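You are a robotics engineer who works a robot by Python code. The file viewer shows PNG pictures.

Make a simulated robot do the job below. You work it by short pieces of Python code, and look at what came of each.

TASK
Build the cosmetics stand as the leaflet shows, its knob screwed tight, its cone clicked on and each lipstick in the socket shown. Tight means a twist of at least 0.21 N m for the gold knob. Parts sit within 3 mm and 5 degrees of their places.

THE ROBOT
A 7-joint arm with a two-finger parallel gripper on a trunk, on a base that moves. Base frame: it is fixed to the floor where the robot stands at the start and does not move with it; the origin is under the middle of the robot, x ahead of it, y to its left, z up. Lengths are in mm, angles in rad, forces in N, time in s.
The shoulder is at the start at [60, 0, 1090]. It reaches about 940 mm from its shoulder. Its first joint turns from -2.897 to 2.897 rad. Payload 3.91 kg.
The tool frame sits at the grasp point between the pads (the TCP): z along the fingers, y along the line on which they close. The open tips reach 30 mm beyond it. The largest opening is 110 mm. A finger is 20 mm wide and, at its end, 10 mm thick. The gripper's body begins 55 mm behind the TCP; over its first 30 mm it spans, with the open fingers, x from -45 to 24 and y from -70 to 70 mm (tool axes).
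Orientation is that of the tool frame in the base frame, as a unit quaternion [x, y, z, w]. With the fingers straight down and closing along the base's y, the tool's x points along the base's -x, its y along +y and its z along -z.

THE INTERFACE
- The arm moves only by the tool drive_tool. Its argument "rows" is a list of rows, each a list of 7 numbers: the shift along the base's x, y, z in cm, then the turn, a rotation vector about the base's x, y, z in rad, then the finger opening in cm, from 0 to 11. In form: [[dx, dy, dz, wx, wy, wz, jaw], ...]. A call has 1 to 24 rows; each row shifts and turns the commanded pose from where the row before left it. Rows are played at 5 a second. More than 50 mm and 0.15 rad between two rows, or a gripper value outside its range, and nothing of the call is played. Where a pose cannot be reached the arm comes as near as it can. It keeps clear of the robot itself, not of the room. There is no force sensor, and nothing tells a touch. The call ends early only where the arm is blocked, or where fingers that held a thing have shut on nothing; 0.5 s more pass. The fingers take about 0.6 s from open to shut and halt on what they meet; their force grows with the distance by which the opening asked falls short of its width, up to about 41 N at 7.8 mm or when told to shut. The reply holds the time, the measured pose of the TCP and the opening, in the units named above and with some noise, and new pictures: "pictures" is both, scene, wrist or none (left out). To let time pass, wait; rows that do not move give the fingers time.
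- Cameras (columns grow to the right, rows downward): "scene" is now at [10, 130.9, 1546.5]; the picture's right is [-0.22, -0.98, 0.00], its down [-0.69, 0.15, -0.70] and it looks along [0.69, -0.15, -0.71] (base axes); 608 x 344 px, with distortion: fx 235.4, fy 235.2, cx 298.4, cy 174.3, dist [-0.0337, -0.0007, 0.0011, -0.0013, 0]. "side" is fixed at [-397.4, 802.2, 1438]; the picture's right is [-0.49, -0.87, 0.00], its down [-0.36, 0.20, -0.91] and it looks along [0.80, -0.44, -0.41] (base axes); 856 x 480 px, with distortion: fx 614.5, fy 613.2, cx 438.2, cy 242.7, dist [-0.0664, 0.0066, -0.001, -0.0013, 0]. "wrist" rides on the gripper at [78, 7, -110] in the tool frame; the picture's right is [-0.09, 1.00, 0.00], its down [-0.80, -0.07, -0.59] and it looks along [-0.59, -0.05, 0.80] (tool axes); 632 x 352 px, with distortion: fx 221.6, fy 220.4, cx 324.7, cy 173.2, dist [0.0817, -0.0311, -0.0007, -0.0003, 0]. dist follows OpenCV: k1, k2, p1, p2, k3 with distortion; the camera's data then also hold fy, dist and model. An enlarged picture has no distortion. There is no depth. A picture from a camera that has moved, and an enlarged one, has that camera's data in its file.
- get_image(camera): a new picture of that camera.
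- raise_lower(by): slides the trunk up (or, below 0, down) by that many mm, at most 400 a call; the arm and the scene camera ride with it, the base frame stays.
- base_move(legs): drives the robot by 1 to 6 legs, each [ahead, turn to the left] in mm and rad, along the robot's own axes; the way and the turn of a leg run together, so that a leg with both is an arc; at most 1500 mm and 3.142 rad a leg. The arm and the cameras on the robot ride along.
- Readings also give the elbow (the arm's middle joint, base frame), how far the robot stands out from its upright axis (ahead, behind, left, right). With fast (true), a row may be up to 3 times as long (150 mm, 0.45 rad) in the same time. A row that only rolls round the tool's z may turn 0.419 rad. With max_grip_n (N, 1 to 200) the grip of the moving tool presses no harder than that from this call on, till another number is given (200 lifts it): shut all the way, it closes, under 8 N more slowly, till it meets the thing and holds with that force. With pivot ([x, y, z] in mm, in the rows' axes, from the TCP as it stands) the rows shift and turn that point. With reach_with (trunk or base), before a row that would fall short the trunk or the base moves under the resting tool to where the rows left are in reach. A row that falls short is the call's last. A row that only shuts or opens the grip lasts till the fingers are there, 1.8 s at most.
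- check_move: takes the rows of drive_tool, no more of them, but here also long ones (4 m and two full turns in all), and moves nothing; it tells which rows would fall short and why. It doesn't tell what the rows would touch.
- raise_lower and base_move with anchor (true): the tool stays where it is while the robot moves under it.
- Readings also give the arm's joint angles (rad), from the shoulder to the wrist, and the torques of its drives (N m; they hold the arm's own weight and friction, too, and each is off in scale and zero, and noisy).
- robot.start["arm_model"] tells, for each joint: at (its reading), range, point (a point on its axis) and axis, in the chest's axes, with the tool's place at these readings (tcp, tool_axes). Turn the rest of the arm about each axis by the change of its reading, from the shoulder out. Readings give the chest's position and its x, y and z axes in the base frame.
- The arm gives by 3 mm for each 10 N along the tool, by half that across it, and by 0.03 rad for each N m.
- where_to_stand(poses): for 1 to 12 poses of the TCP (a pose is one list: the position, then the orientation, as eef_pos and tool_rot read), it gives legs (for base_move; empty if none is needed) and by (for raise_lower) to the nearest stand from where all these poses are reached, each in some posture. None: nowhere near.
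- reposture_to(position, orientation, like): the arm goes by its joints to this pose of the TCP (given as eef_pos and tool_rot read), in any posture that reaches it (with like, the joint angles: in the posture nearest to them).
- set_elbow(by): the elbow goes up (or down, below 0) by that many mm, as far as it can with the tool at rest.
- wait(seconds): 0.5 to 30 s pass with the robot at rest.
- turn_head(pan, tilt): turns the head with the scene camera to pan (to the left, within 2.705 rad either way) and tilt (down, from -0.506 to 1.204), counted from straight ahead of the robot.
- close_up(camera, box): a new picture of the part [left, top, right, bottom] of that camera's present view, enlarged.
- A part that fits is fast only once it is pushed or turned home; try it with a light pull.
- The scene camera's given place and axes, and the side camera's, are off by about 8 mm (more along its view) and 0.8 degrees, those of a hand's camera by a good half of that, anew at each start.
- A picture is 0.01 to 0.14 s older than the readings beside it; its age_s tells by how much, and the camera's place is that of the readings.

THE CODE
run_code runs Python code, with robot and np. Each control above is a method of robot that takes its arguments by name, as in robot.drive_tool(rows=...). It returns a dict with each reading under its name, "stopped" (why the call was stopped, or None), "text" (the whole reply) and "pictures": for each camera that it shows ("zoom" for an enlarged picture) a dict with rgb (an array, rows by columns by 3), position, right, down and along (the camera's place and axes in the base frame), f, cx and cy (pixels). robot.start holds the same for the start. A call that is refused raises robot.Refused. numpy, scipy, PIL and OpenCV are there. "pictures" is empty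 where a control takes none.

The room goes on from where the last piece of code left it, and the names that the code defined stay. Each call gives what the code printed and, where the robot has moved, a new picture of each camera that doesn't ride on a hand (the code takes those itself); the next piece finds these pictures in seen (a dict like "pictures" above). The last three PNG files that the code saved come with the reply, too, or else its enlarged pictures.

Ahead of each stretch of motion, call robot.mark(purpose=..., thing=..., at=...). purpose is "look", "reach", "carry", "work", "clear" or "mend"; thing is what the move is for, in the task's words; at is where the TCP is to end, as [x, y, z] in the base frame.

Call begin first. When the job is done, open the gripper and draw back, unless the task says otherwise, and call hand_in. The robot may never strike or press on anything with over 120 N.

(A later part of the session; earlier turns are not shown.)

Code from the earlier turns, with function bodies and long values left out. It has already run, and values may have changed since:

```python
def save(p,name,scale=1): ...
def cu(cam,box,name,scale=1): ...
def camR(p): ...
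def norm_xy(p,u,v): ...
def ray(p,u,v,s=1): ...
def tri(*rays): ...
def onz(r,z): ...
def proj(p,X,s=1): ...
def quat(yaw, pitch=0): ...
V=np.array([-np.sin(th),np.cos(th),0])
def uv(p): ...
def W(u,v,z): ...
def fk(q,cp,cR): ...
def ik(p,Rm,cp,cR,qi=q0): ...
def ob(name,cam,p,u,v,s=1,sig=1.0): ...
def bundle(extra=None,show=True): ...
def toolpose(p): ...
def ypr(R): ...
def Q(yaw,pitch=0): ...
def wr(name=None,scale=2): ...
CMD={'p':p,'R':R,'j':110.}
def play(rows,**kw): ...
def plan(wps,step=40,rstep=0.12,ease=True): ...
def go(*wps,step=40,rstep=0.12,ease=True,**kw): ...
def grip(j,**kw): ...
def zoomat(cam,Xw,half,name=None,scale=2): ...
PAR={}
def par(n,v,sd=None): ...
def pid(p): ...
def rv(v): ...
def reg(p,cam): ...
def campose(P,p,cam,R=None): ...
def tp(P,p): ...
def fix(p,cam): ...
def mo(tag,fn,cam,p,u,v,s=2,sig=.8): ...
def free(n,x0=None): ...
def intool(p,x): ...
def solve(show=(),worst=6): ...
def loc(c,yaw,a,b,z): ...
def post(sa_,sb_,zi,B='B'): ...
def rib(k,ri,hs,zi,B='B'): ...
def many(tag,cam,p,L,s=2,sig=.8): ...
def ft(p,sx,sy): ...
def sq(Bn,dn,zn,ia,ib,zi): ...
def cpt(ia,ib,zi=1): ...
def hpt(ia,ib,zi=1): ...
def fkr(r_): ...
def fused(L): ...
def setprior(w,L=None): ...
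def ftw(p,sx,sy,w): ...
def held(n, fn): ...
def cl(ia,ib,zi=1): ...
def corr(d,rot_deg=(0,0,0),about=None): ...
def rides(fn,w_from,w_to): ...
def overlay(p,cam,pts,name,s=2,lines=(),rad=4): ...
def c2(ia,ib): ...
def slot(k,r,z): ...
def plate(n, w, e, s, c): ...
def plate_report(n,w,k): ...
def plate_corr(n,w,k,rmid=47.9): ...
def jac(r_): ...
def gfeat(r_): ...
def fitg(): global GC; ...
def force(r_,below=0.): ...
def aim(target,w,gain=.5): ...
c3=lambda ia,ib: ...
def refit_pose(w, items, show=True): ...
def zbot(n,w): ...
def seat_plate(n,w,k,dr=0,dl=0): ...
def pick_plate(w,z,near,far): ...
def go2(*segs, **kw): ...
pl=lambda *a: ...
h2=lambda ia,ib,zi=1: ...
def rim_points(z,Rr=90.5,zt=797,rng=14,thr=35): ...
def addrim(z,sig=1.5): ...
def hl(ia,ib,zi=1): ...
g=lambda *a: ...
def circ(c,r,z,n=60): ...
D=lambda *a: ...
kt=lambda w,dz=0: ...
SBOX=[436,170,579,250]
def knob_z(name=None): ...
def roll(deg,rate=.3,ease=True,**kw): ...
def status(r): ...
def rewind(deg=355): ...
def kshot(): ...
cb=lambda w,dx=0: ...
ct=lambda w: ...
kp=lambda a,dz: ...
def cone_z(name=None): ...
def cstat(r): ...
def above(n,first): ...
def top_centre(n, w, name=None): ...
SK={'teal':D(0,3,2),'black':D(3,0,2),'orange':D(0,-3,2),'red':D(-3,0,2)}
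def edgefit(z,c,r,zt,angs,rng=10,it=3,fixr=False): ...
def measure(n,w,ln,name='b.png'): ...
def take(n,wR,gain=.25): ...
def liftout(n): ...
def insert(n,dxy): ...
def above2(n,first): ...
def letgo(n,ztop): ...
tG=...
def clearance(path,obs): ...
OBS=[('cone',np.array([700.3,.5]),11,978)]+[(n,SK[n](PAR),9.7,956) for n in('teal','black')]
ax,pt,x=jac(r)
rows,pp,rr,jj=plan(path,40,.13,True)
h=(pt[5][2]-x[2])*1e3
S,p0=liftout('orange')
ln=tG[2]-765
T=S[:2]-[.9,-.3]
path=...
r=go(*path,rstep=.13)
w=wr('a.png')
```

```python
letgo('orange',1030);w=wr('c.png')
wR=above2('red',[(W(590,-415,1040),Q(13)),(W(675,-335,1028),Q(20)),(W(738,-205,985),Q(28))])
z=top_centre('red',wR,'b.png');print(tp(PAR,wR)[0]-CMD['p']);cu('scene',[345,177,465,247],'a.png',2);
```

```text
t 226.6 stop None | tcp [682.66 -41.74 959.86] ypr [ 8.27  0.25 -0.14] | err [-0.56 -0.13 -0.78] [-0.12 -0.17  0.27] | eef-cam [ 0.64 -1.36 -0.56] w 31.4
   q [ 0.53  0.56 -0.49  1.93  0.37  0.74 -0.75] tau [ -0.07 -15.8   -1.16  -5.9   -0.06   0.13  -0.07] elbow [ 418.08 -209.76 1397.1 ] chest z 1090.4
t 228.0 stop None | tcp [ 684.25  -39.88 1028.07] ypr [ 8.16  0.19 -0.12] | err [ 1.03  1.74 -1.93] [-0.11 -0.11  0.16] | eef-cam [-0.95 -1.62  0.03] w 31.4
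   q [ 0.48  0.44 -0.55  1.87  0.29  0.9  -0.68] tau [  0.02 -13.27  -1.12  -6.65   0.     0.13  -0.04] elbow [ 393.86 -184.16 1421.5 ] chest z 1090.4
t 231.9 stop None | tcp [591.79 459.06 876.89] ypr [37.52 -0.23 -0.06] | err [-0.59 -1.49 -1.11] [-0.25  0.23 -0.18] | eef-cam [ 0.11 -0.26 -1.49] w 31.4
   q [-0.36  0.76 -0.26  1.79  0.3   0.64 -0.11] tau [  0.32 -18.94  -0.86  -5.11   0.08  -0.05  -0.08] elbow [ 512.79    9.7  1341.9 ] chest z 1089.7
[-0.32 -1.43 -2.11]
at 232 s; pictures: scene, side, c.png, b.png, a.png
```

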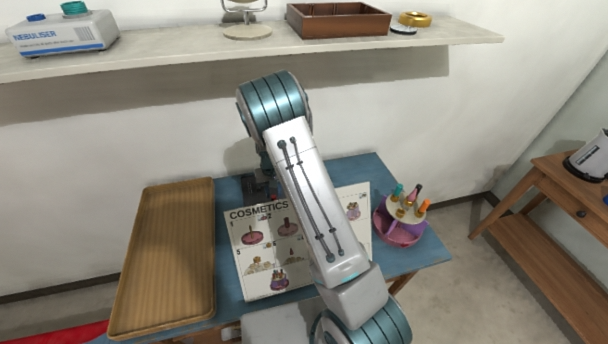

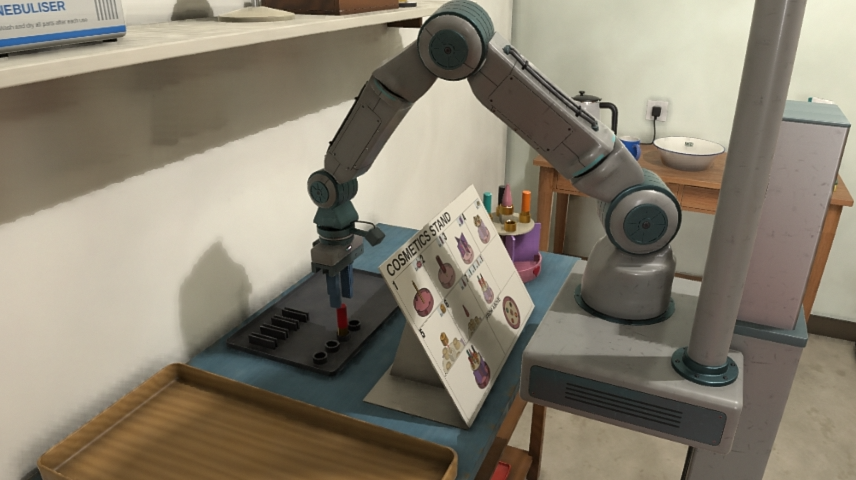

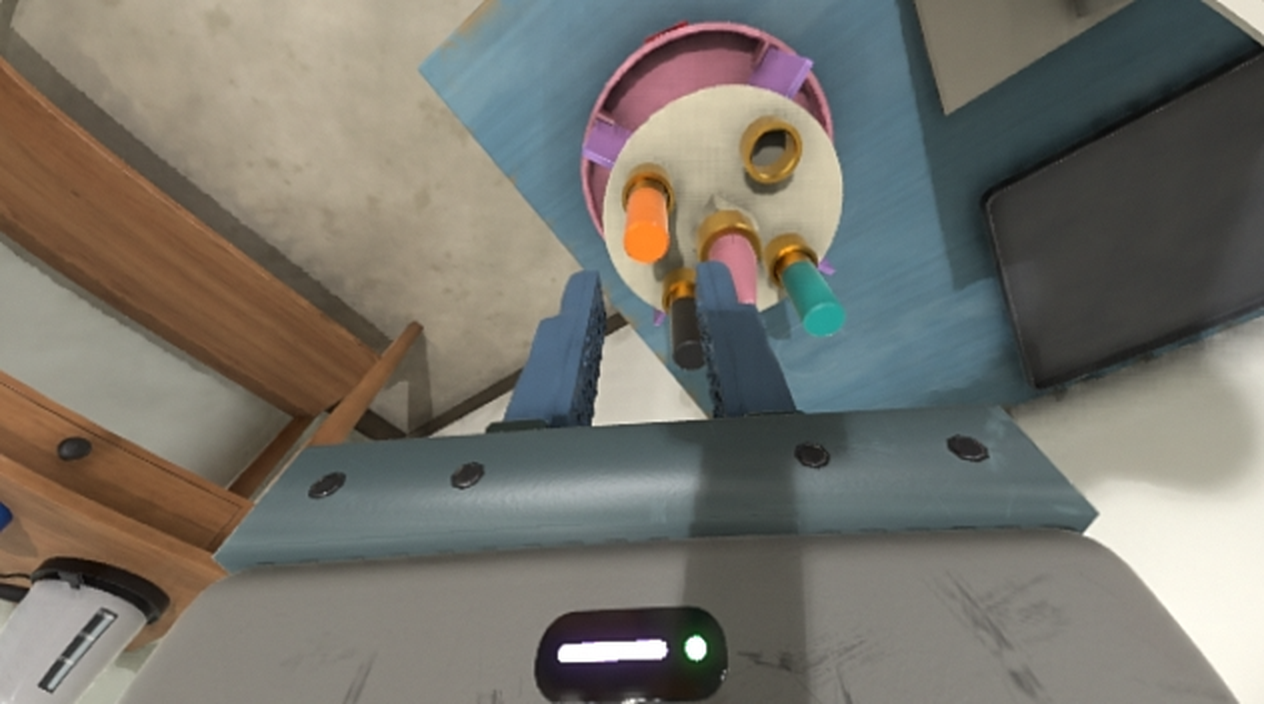

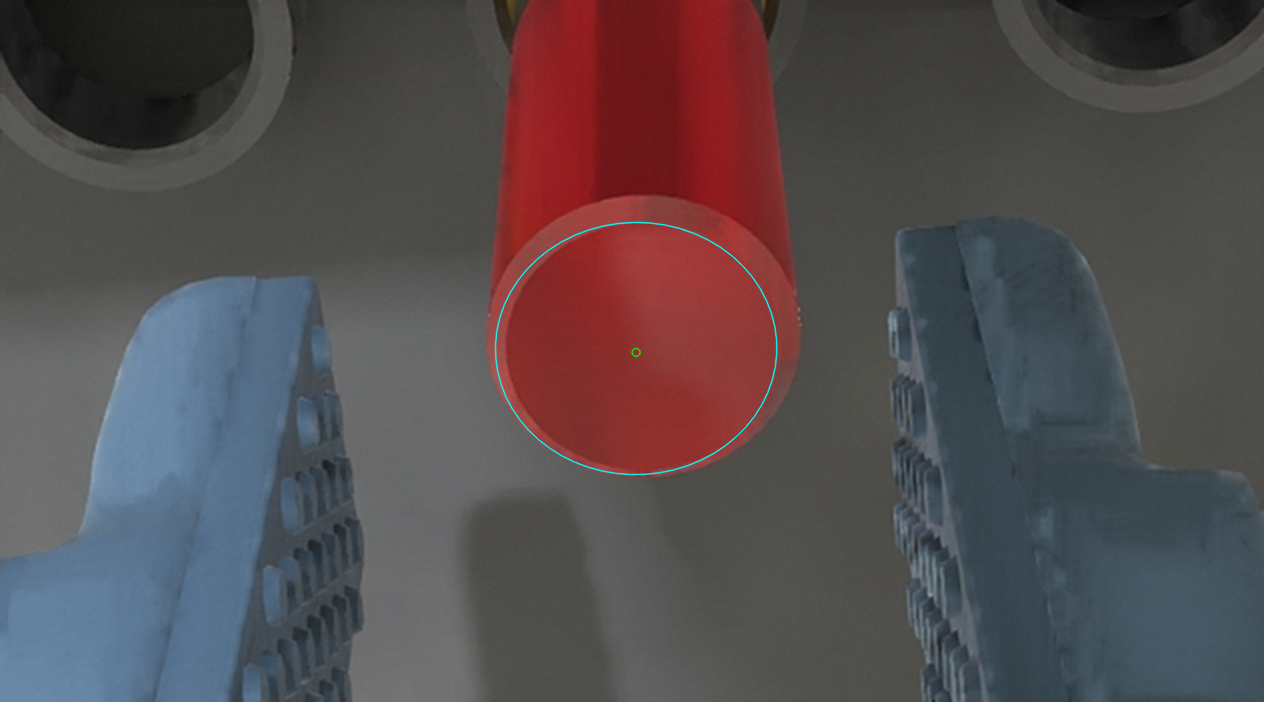

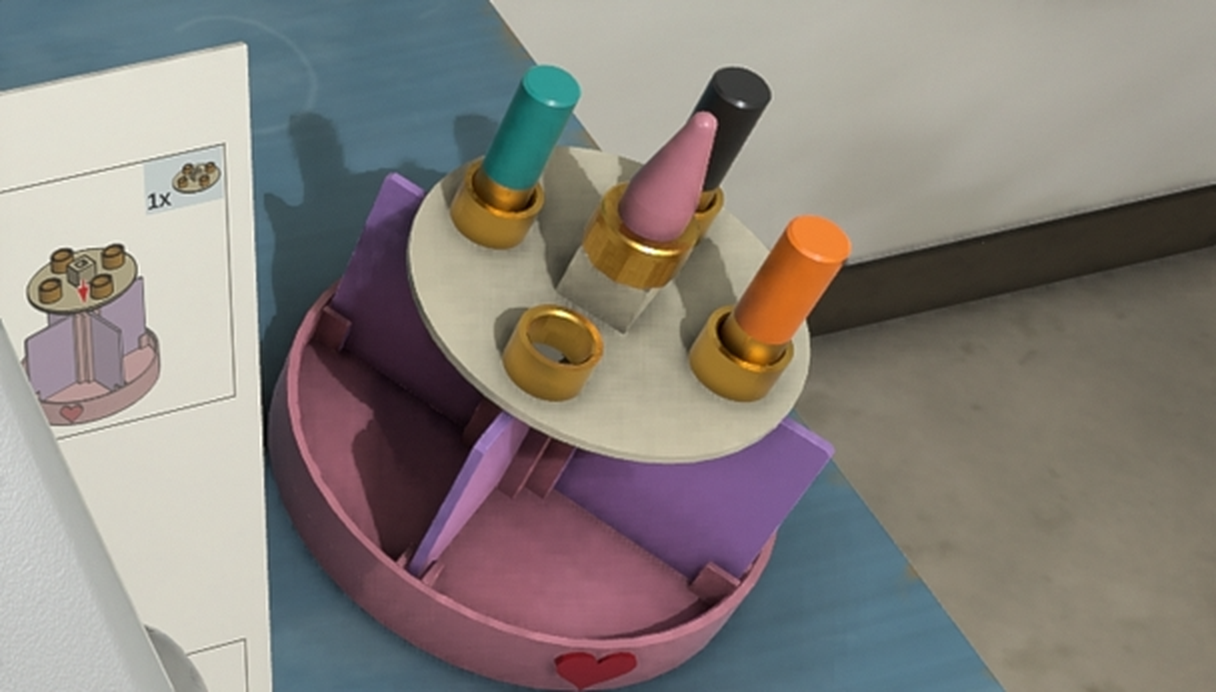

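```python
c,t=take('red',wR)
assert np.linalg.norm(t[:2]-c)<2.3
r=grip(0,max_grip_n=18);wG=wr();setprior(wG);tG=tp(PAR,wG)[0];print(tG,force(r))
z=zoomat('wrist',PAR['Lred']-[0,0,25],70,'c.png')
assert 17<r['gripper_width']<20 and np.linalg.norm(force(r))<3
S=SK['red'](PAR);p0=CMD['p'].copy();ln=tG[2]-765
path=[(p0+[0,0,70]-8*np.r_[V[:2],0],None),(W(735,-170,992),Q(29)),(W(660,-328,1055),Q(18)),(W(580,-385,1066),Q(12)),(np.r_[S[:2],1036],Q(10,.1)),(np.r_[S[:2],989],Q(10,.1))]
clearance(path,OBS)
S,p0=liftout('red')
r=go(*path,rstep=.13)
w=wr('a.png');setprior(w);print(force(r));d=measure('red',w,ln)
```

```text
top [592.22 461.09] 8.764808170345955 0.08381714074990843 model [592.38 460.56 838.45]
t 233.1 stop None | tcp [591.27 460.53 842.38] ypr [37.49 -0.17 -0.11] | err [-1.11 -0.65 -1.42] [-0.25  0.15 -0.21] | eef-cam [ 1.53 -0.13 -1.28] w 31.4
   q [-0.34  0.83 -0.24  1.78  0.32  0.58 -0.12] tau [  0.39 -18.59  -1.1   -4.85   0.12  -0.07  -0.18] elbow [ 531.83    8.07 1321.2 ] chest z 1089.7
[592.35 460.93 841.61] [0.05 0.11] [-0.39 -0.    1.29]
t 234.2 stop None | tcp [591.23 460.75 842.03] ypr [37.48 -0.21 -0.12] | err [-1.15 -0.43 -1.77] [-0.29  0.17 -0.22] | eef-cam [ 1.67 -0.15 -1.33] w 18.6
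   q [-0.35  0.83 -0.24  1.78  0.32  0.58 -0.12] tau [ -0.75 -19.02  -0.74  -4.98   0.     0.02  -0.09] elbow [ 532.28    9.11 1318.7 ] chest z 1089.7
[591.87 461.18 841.16] [ 0.21 -0.01  0.2 ]
cone 21.828720499614757
teal 31.47570129901221
black 70.11077935595317
t 235.1 stop None | tcp [592.73 460.47 866.52] ypr [37.55 -0.14 -0.09] | err [ 0.35 -0.71 -1.28] [-0.22  0.14 -0.15] | eef-cam [ 0.97 -0.77 -0.62] w 18.6
   q [-0.35  0.78 -0.25  1.78  0.3   0.63 -0.1 ] tau [  0.64 -18.34  -0.65  -5.33  -0.05   0.04  -0.06] elbow [ 518.77    8.38 1334.5 ] chest z 1089.7
[-0.19  0.41  0.46]
t 239.0 stop None | tcp [657.44  17.27 986.44] ypr [10.01  0.27  0.14] | err [-0.32 -0.62 -2.56] [ 0.16 -0.14  0.01] | eef-cam [-0.14  0.23 -1.04] w 18.6
   q [ 0.36  0.43 -0.52  2.04  0.31  0.75 -0.63] tau [ -0.22 -14.04  -0.66  -6.08   0.02  -0.04  -0.07] elbow [ 399.82 -163.07 1421.2 ] chest z 1090.2
[-0.13 -0.17 -0.94]
tcp [657.88  17.32 985.57] socket [657.78  17.84] 0.03178002372341382 model [657.76  17.89] foot [658.02  17.27] 0.032990325339108395 model [658.03  17.47 910.91] => need [-0.24  0.57] track [ 0.13 -0.57 -3.43]
at 239 s; pictures: scene, side, c.png, a.png, b.png
```

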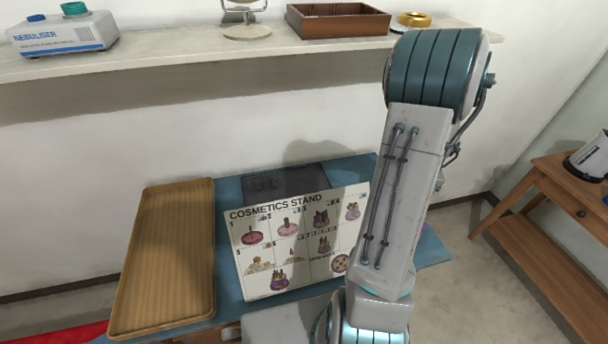

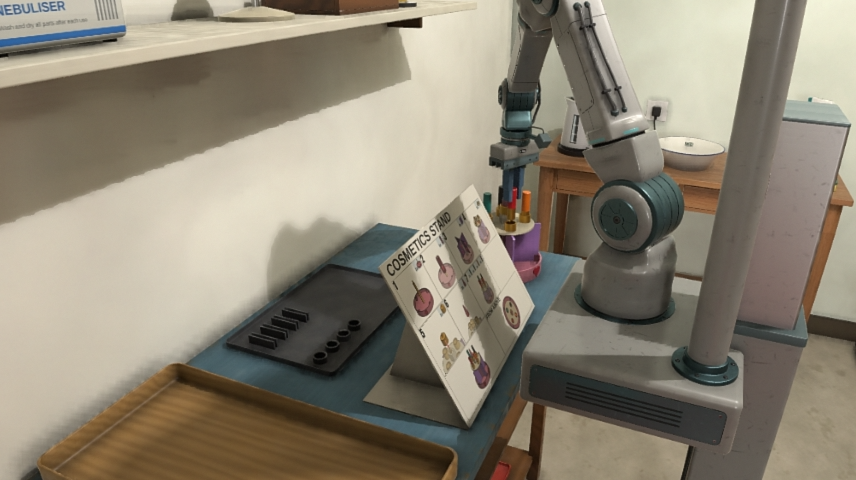

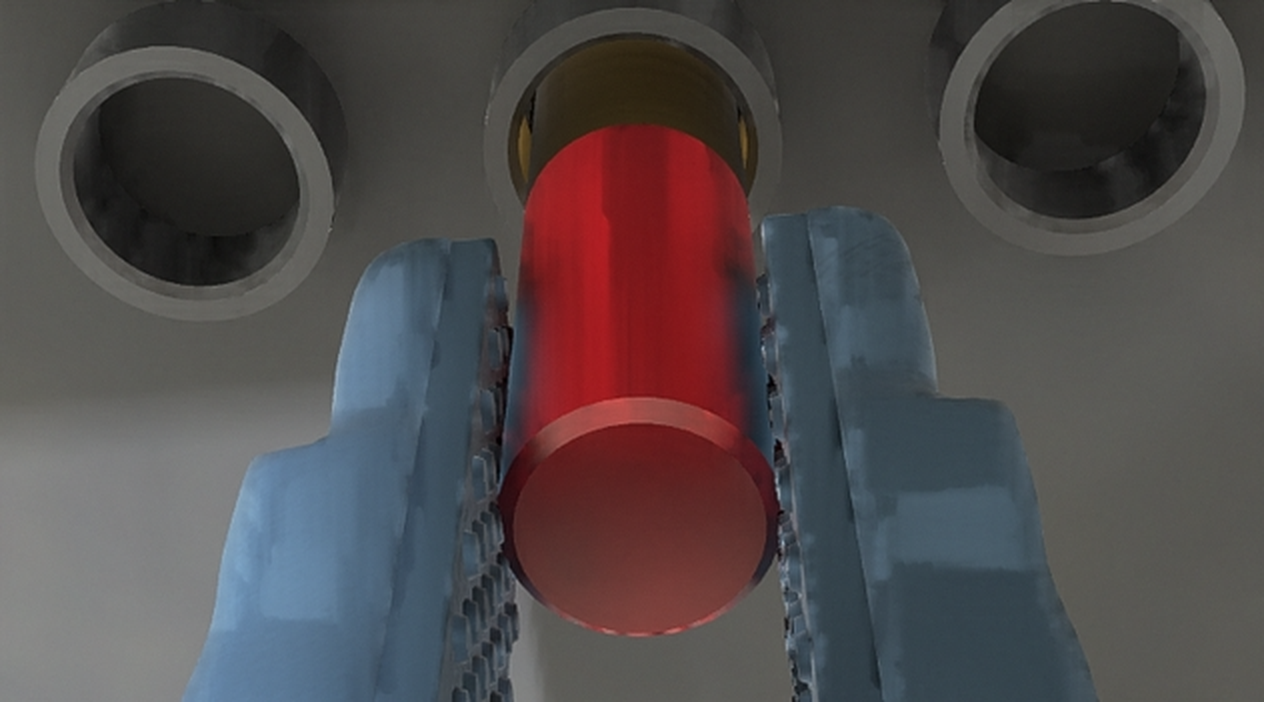

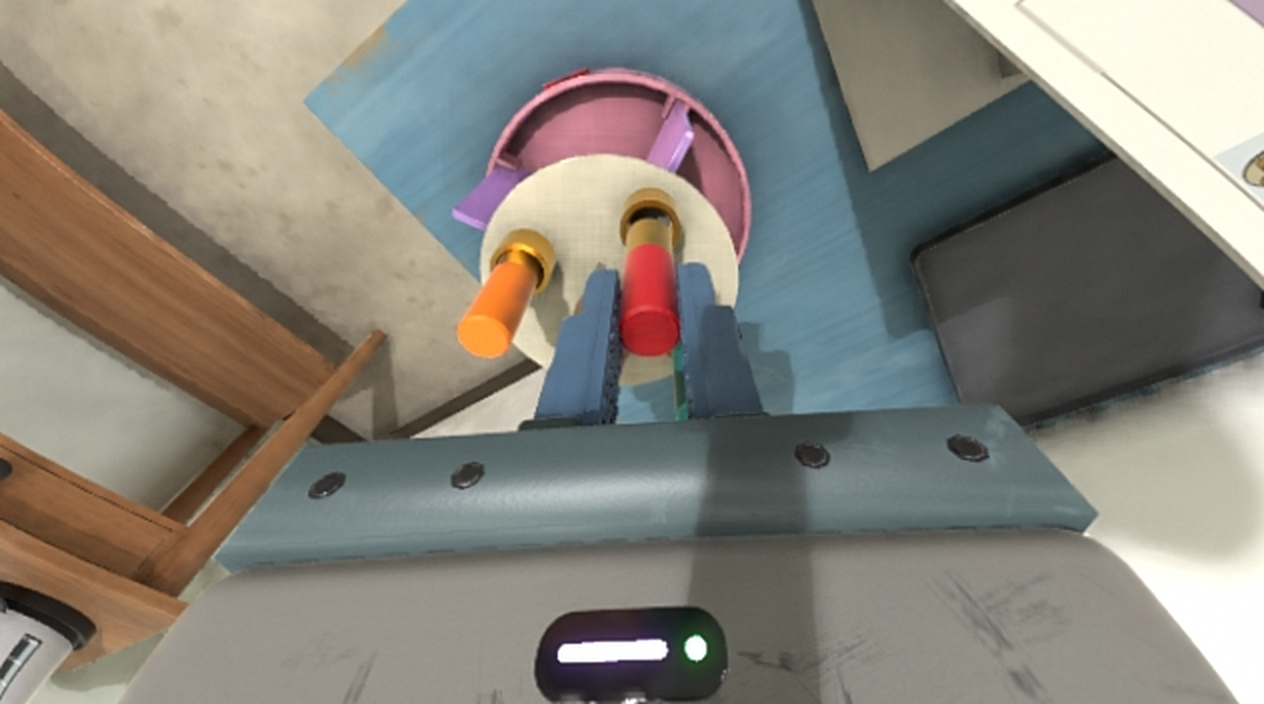

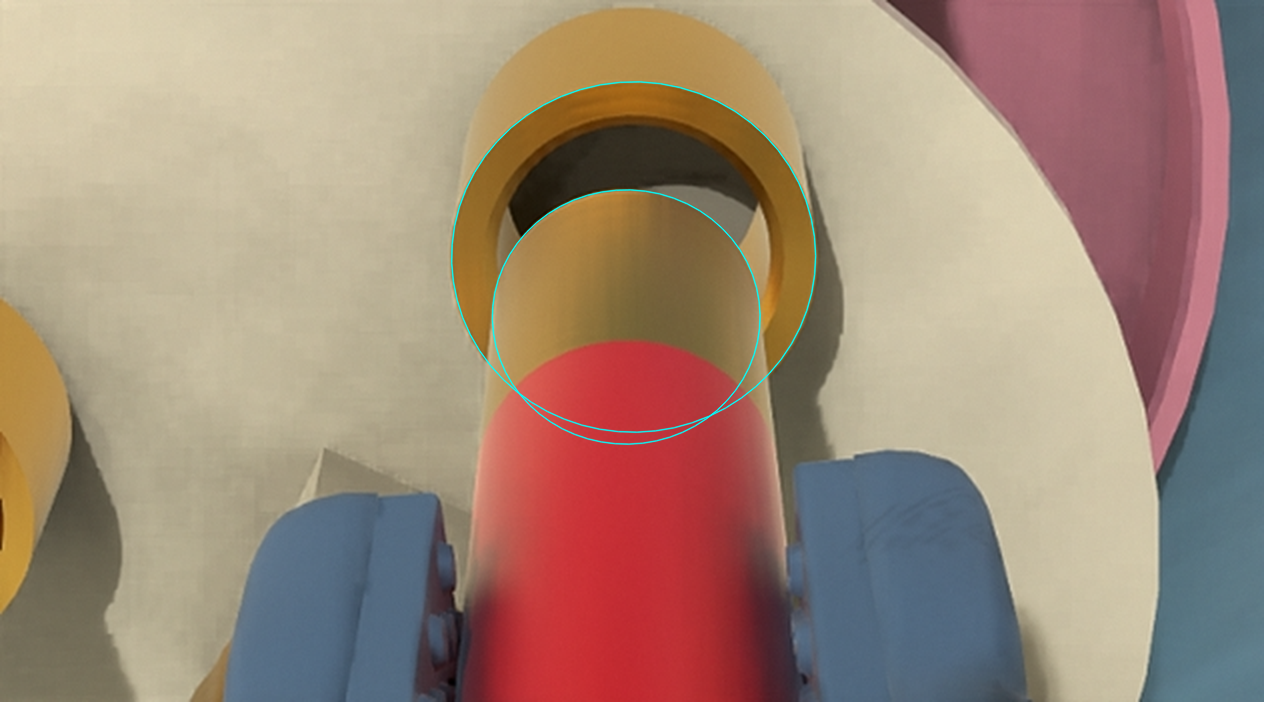

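```python
ln=76.6
F,t=insert('red',np.array([-.2,.3]))
```

```text
t 240.8 stop None | tcp [657.08  17.88 958.31] ypr [9.95 0.16 0.05] | err [-0.54 -0.21 -2.19] [ 0.06 -0.05 -0.05] | eef-cam [-0.08 -0.78  1.29] w 18.6
   q [ 0.37  0.48 -0.52  2.06  0.37  0.69 -0.68] tau [  1.16 -12.29  -1.13  -5.26   0.08  -0.03  -0.1 ] elbow [ 414.48 -171.31 1412.5 ] chest z 1089.8
F [-0.23  0.32  3.01] tcp [657.29  17.01 958.9 ] foot z 882.2952451217404
at 241 s; pictures: scene, side, b.png, c.png
```

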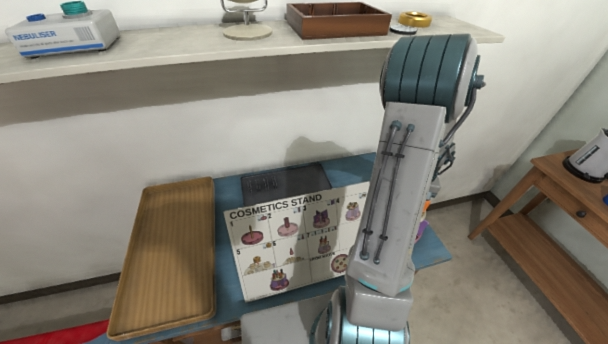

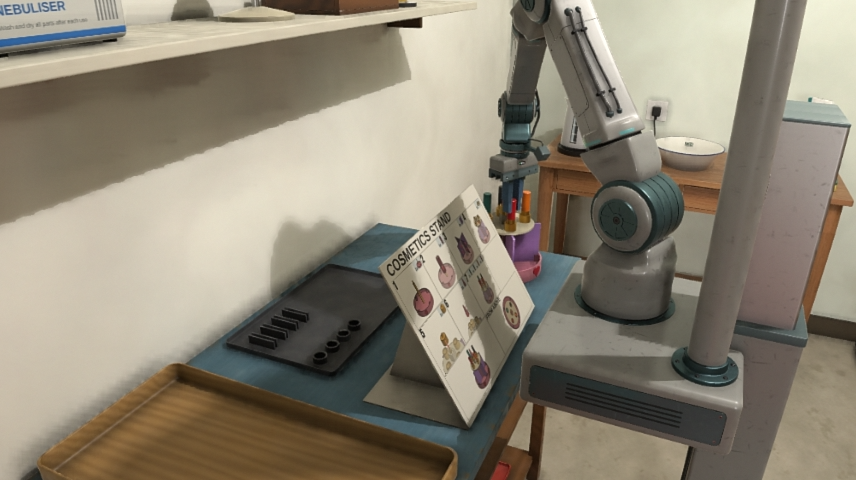

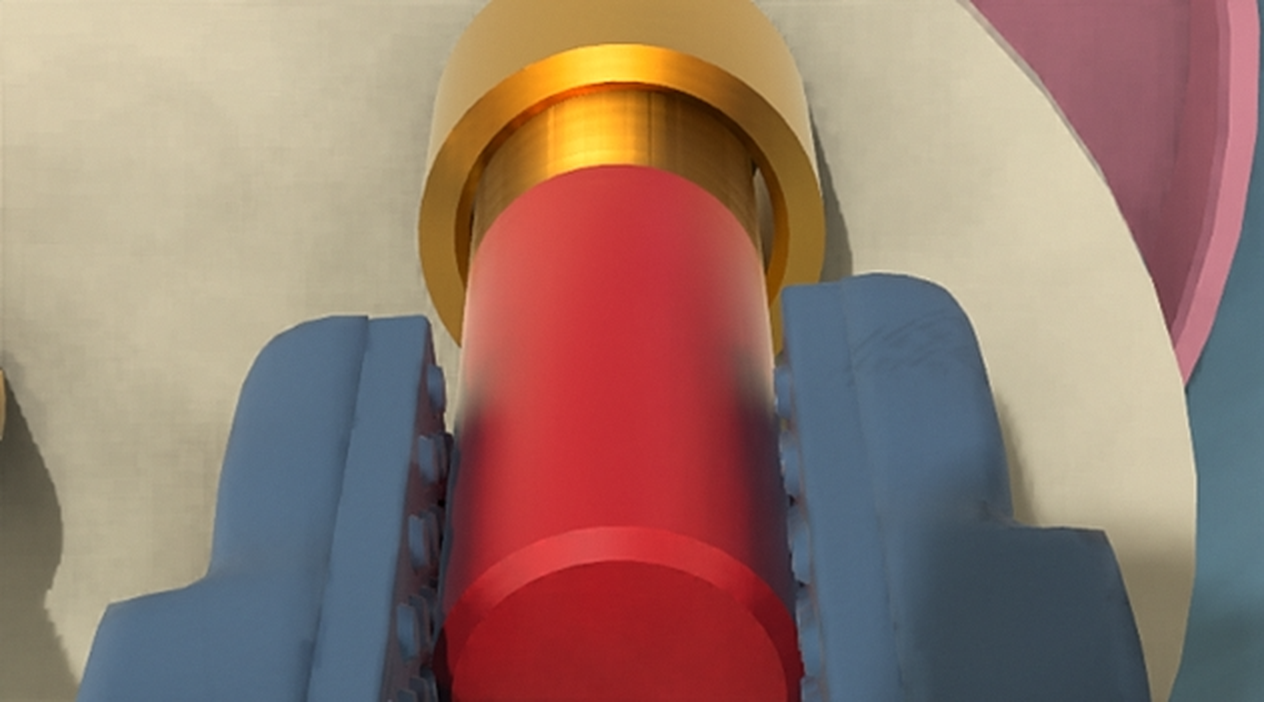

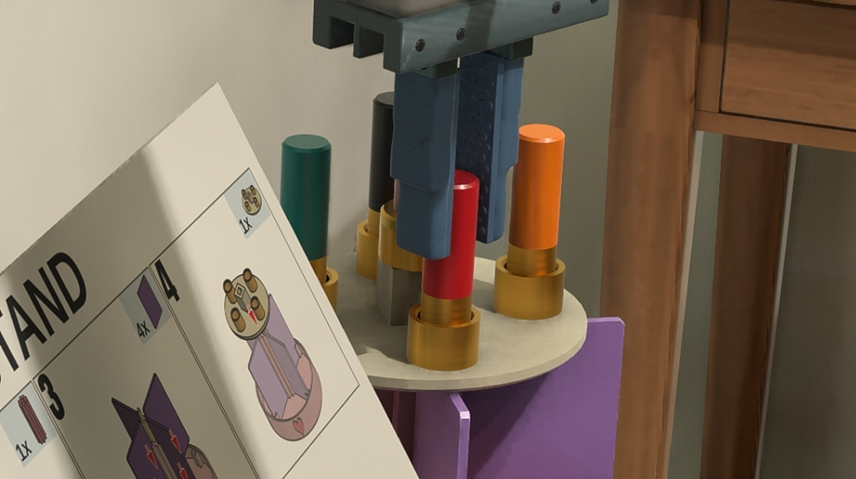

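```python
p=CMD['p'].copy();robot.mark(purpose='clear',thing='red lipstick',at=[672,22,1145])
grip(31);r=go((np.r_[p[:2],1030],None,31),([672,22,1145],None,90),step=34)
w=wr('a.png');setprior(w)
z=zoomat('wrist',np.array([700.3,.5,890.]),115,'b.png');cu('side',[415,175,602,280],'c.png',1.5);
```

```text
t 241.4 stop None | tcp [657.9   17.31 958.39] ypr [9.88 0.08 0.13] | err [ 0.28 -0.79 -2.11] [ 0.12  0.04 -0.12] | eef-cam [-0.1  -0.91 -0.49] w 31.7
   q [ 0.37  0.48 -0.52  2.06  0.37  0.69 -0.68] tau [ -0.08 -14.05  -1.34  -5.23   0.02  -0.08  -0.05] elbow [ 418.07 -172.26 1411.5 ] chest z 1089.7
t 243.5 stop None | tcp [ 672.66   22.27 1144.19] ypr [ 9.84  0.28 -0.06] | err [ 0.66  0.27 -0.81] [-0.03 -0.19 -0.16] | eef-cam [ 2.04 -0.67 -0.19] w 90.4
   q [ 0.26  0.24 -0.61  1.78  0.15  1.16 -0.47] tau [  0.78 -11.07  -0.6   -7.19  -0.03   0.01  -0.09] elbow [ 343.34 -129.63 1452.  ] chest z 1089.7
at 243 s; pictures: scene, side, a.png, b.png, c.png
```

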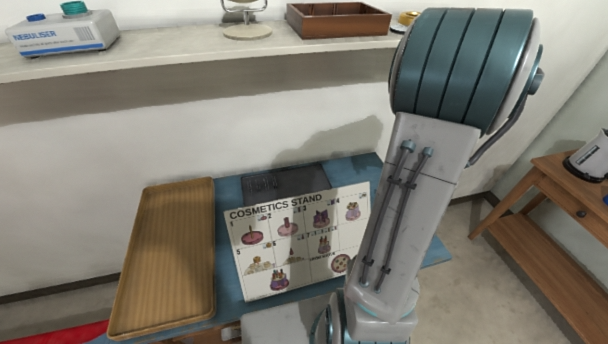

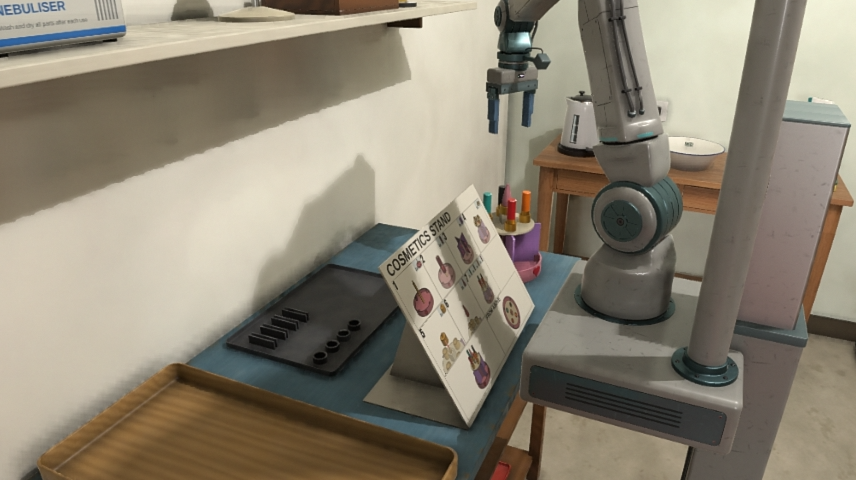

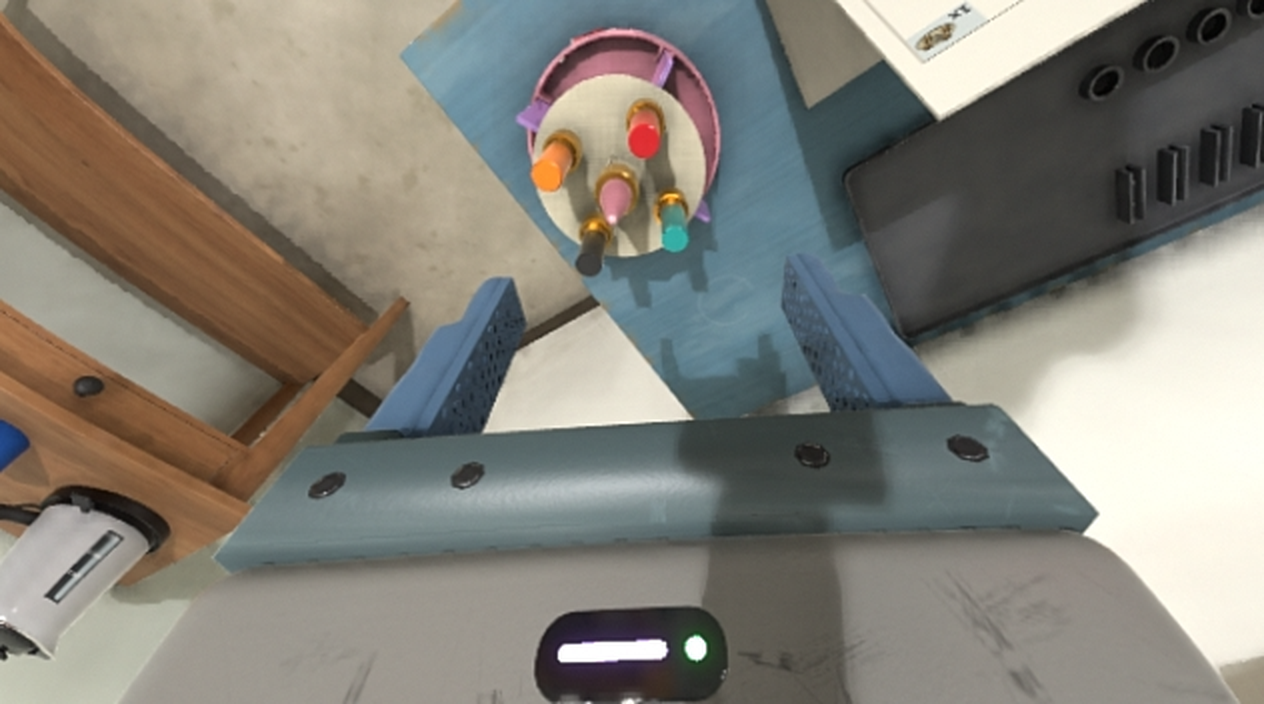

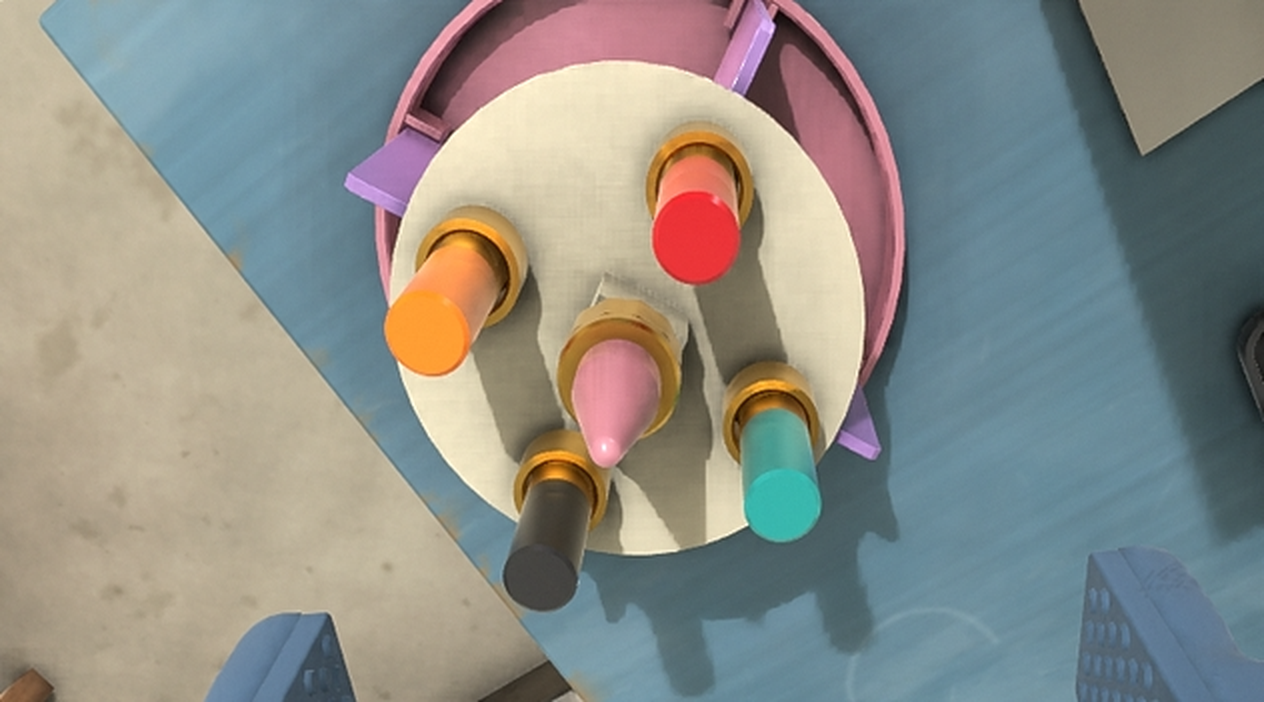

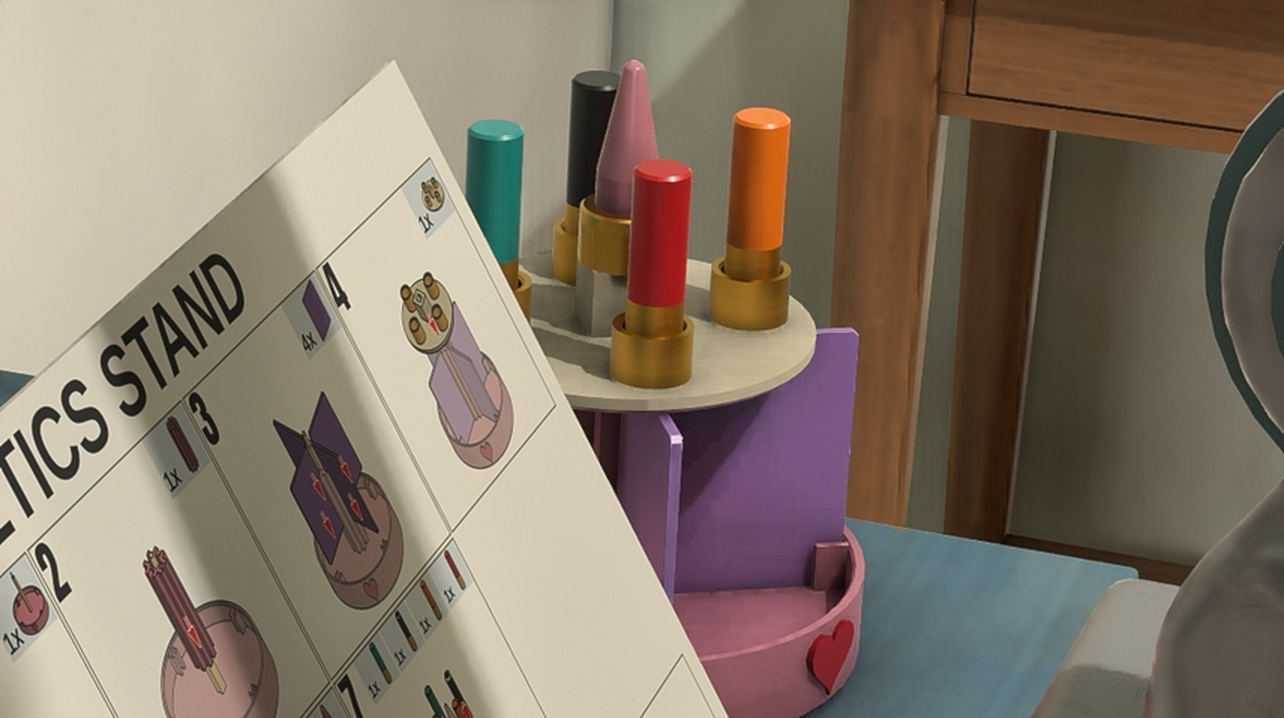

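```python
for n in SK:
    S=SK[n](PAR);zz=zoomat('wrist',np.r_[S[:2],945],53)
    cs,rs,e1=edgefit(zz,S,13.8,S[2],190+np.arange(-80,81,4.),rng=6)
    c,rr,e=edgefit(zz,S,9.6,955,10+np.arange(-80,81,4.),rng=7)
    print(n,'top - socket',c-cs,'top - model',c-S[:2],'r',rr,rs)
zs=robot.close_up(camera='side',box=SBOX)['pictures']['zoom']
overlay(zs,'side',[],'a.png',s=1.5,lines=[circ(SK[n](PAR),8.7,956) for n in SK])
cu('side',[450,275,593,355],'b.png',1.5);
```

```text
teal top - socket [0.65 0.71] top - model [ 1.22 -0.04] r 9.725194361623776 13.79453231075391
black top - socket [-0.77 -0.87] top - model [ 0.5  -0.85] r 9.818460644634776 15.007252753683929
orange top - socket [ 0.41 -0.76] top - model [ 0.65 -1.48] r 9.818841103112902 13.793916136072239
red top - socket [ 0.18 -0.38] top - model [ 0.59 -1.  ] r 9.725305411307506 13.79265320497374
at 243 s; pictures: a.png, b.png
```

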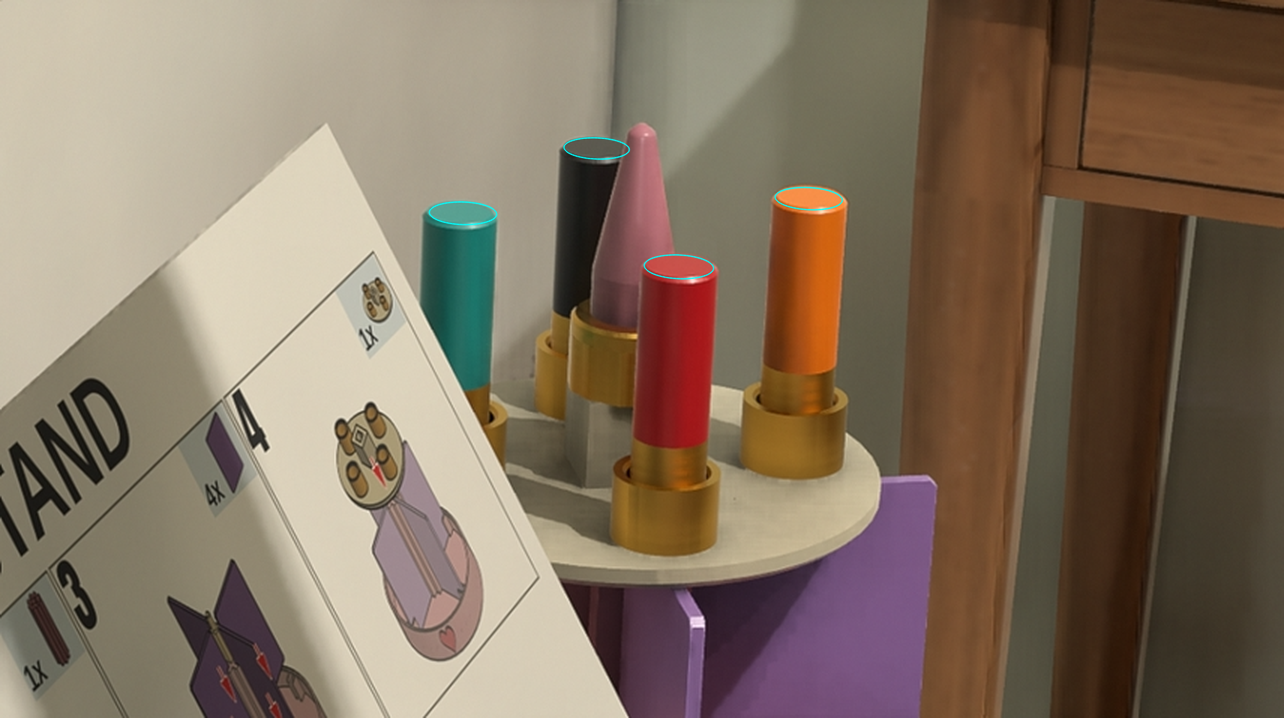

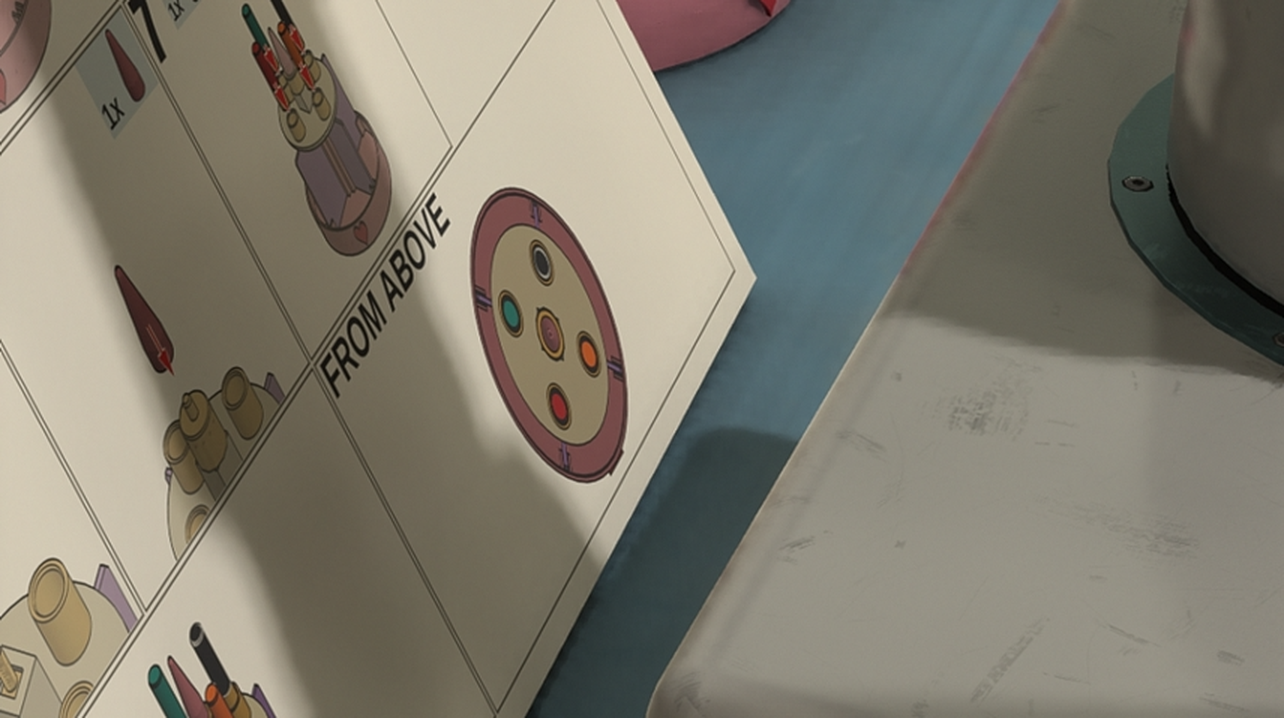

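Request:
hand_in()

```text
Handed in.
```

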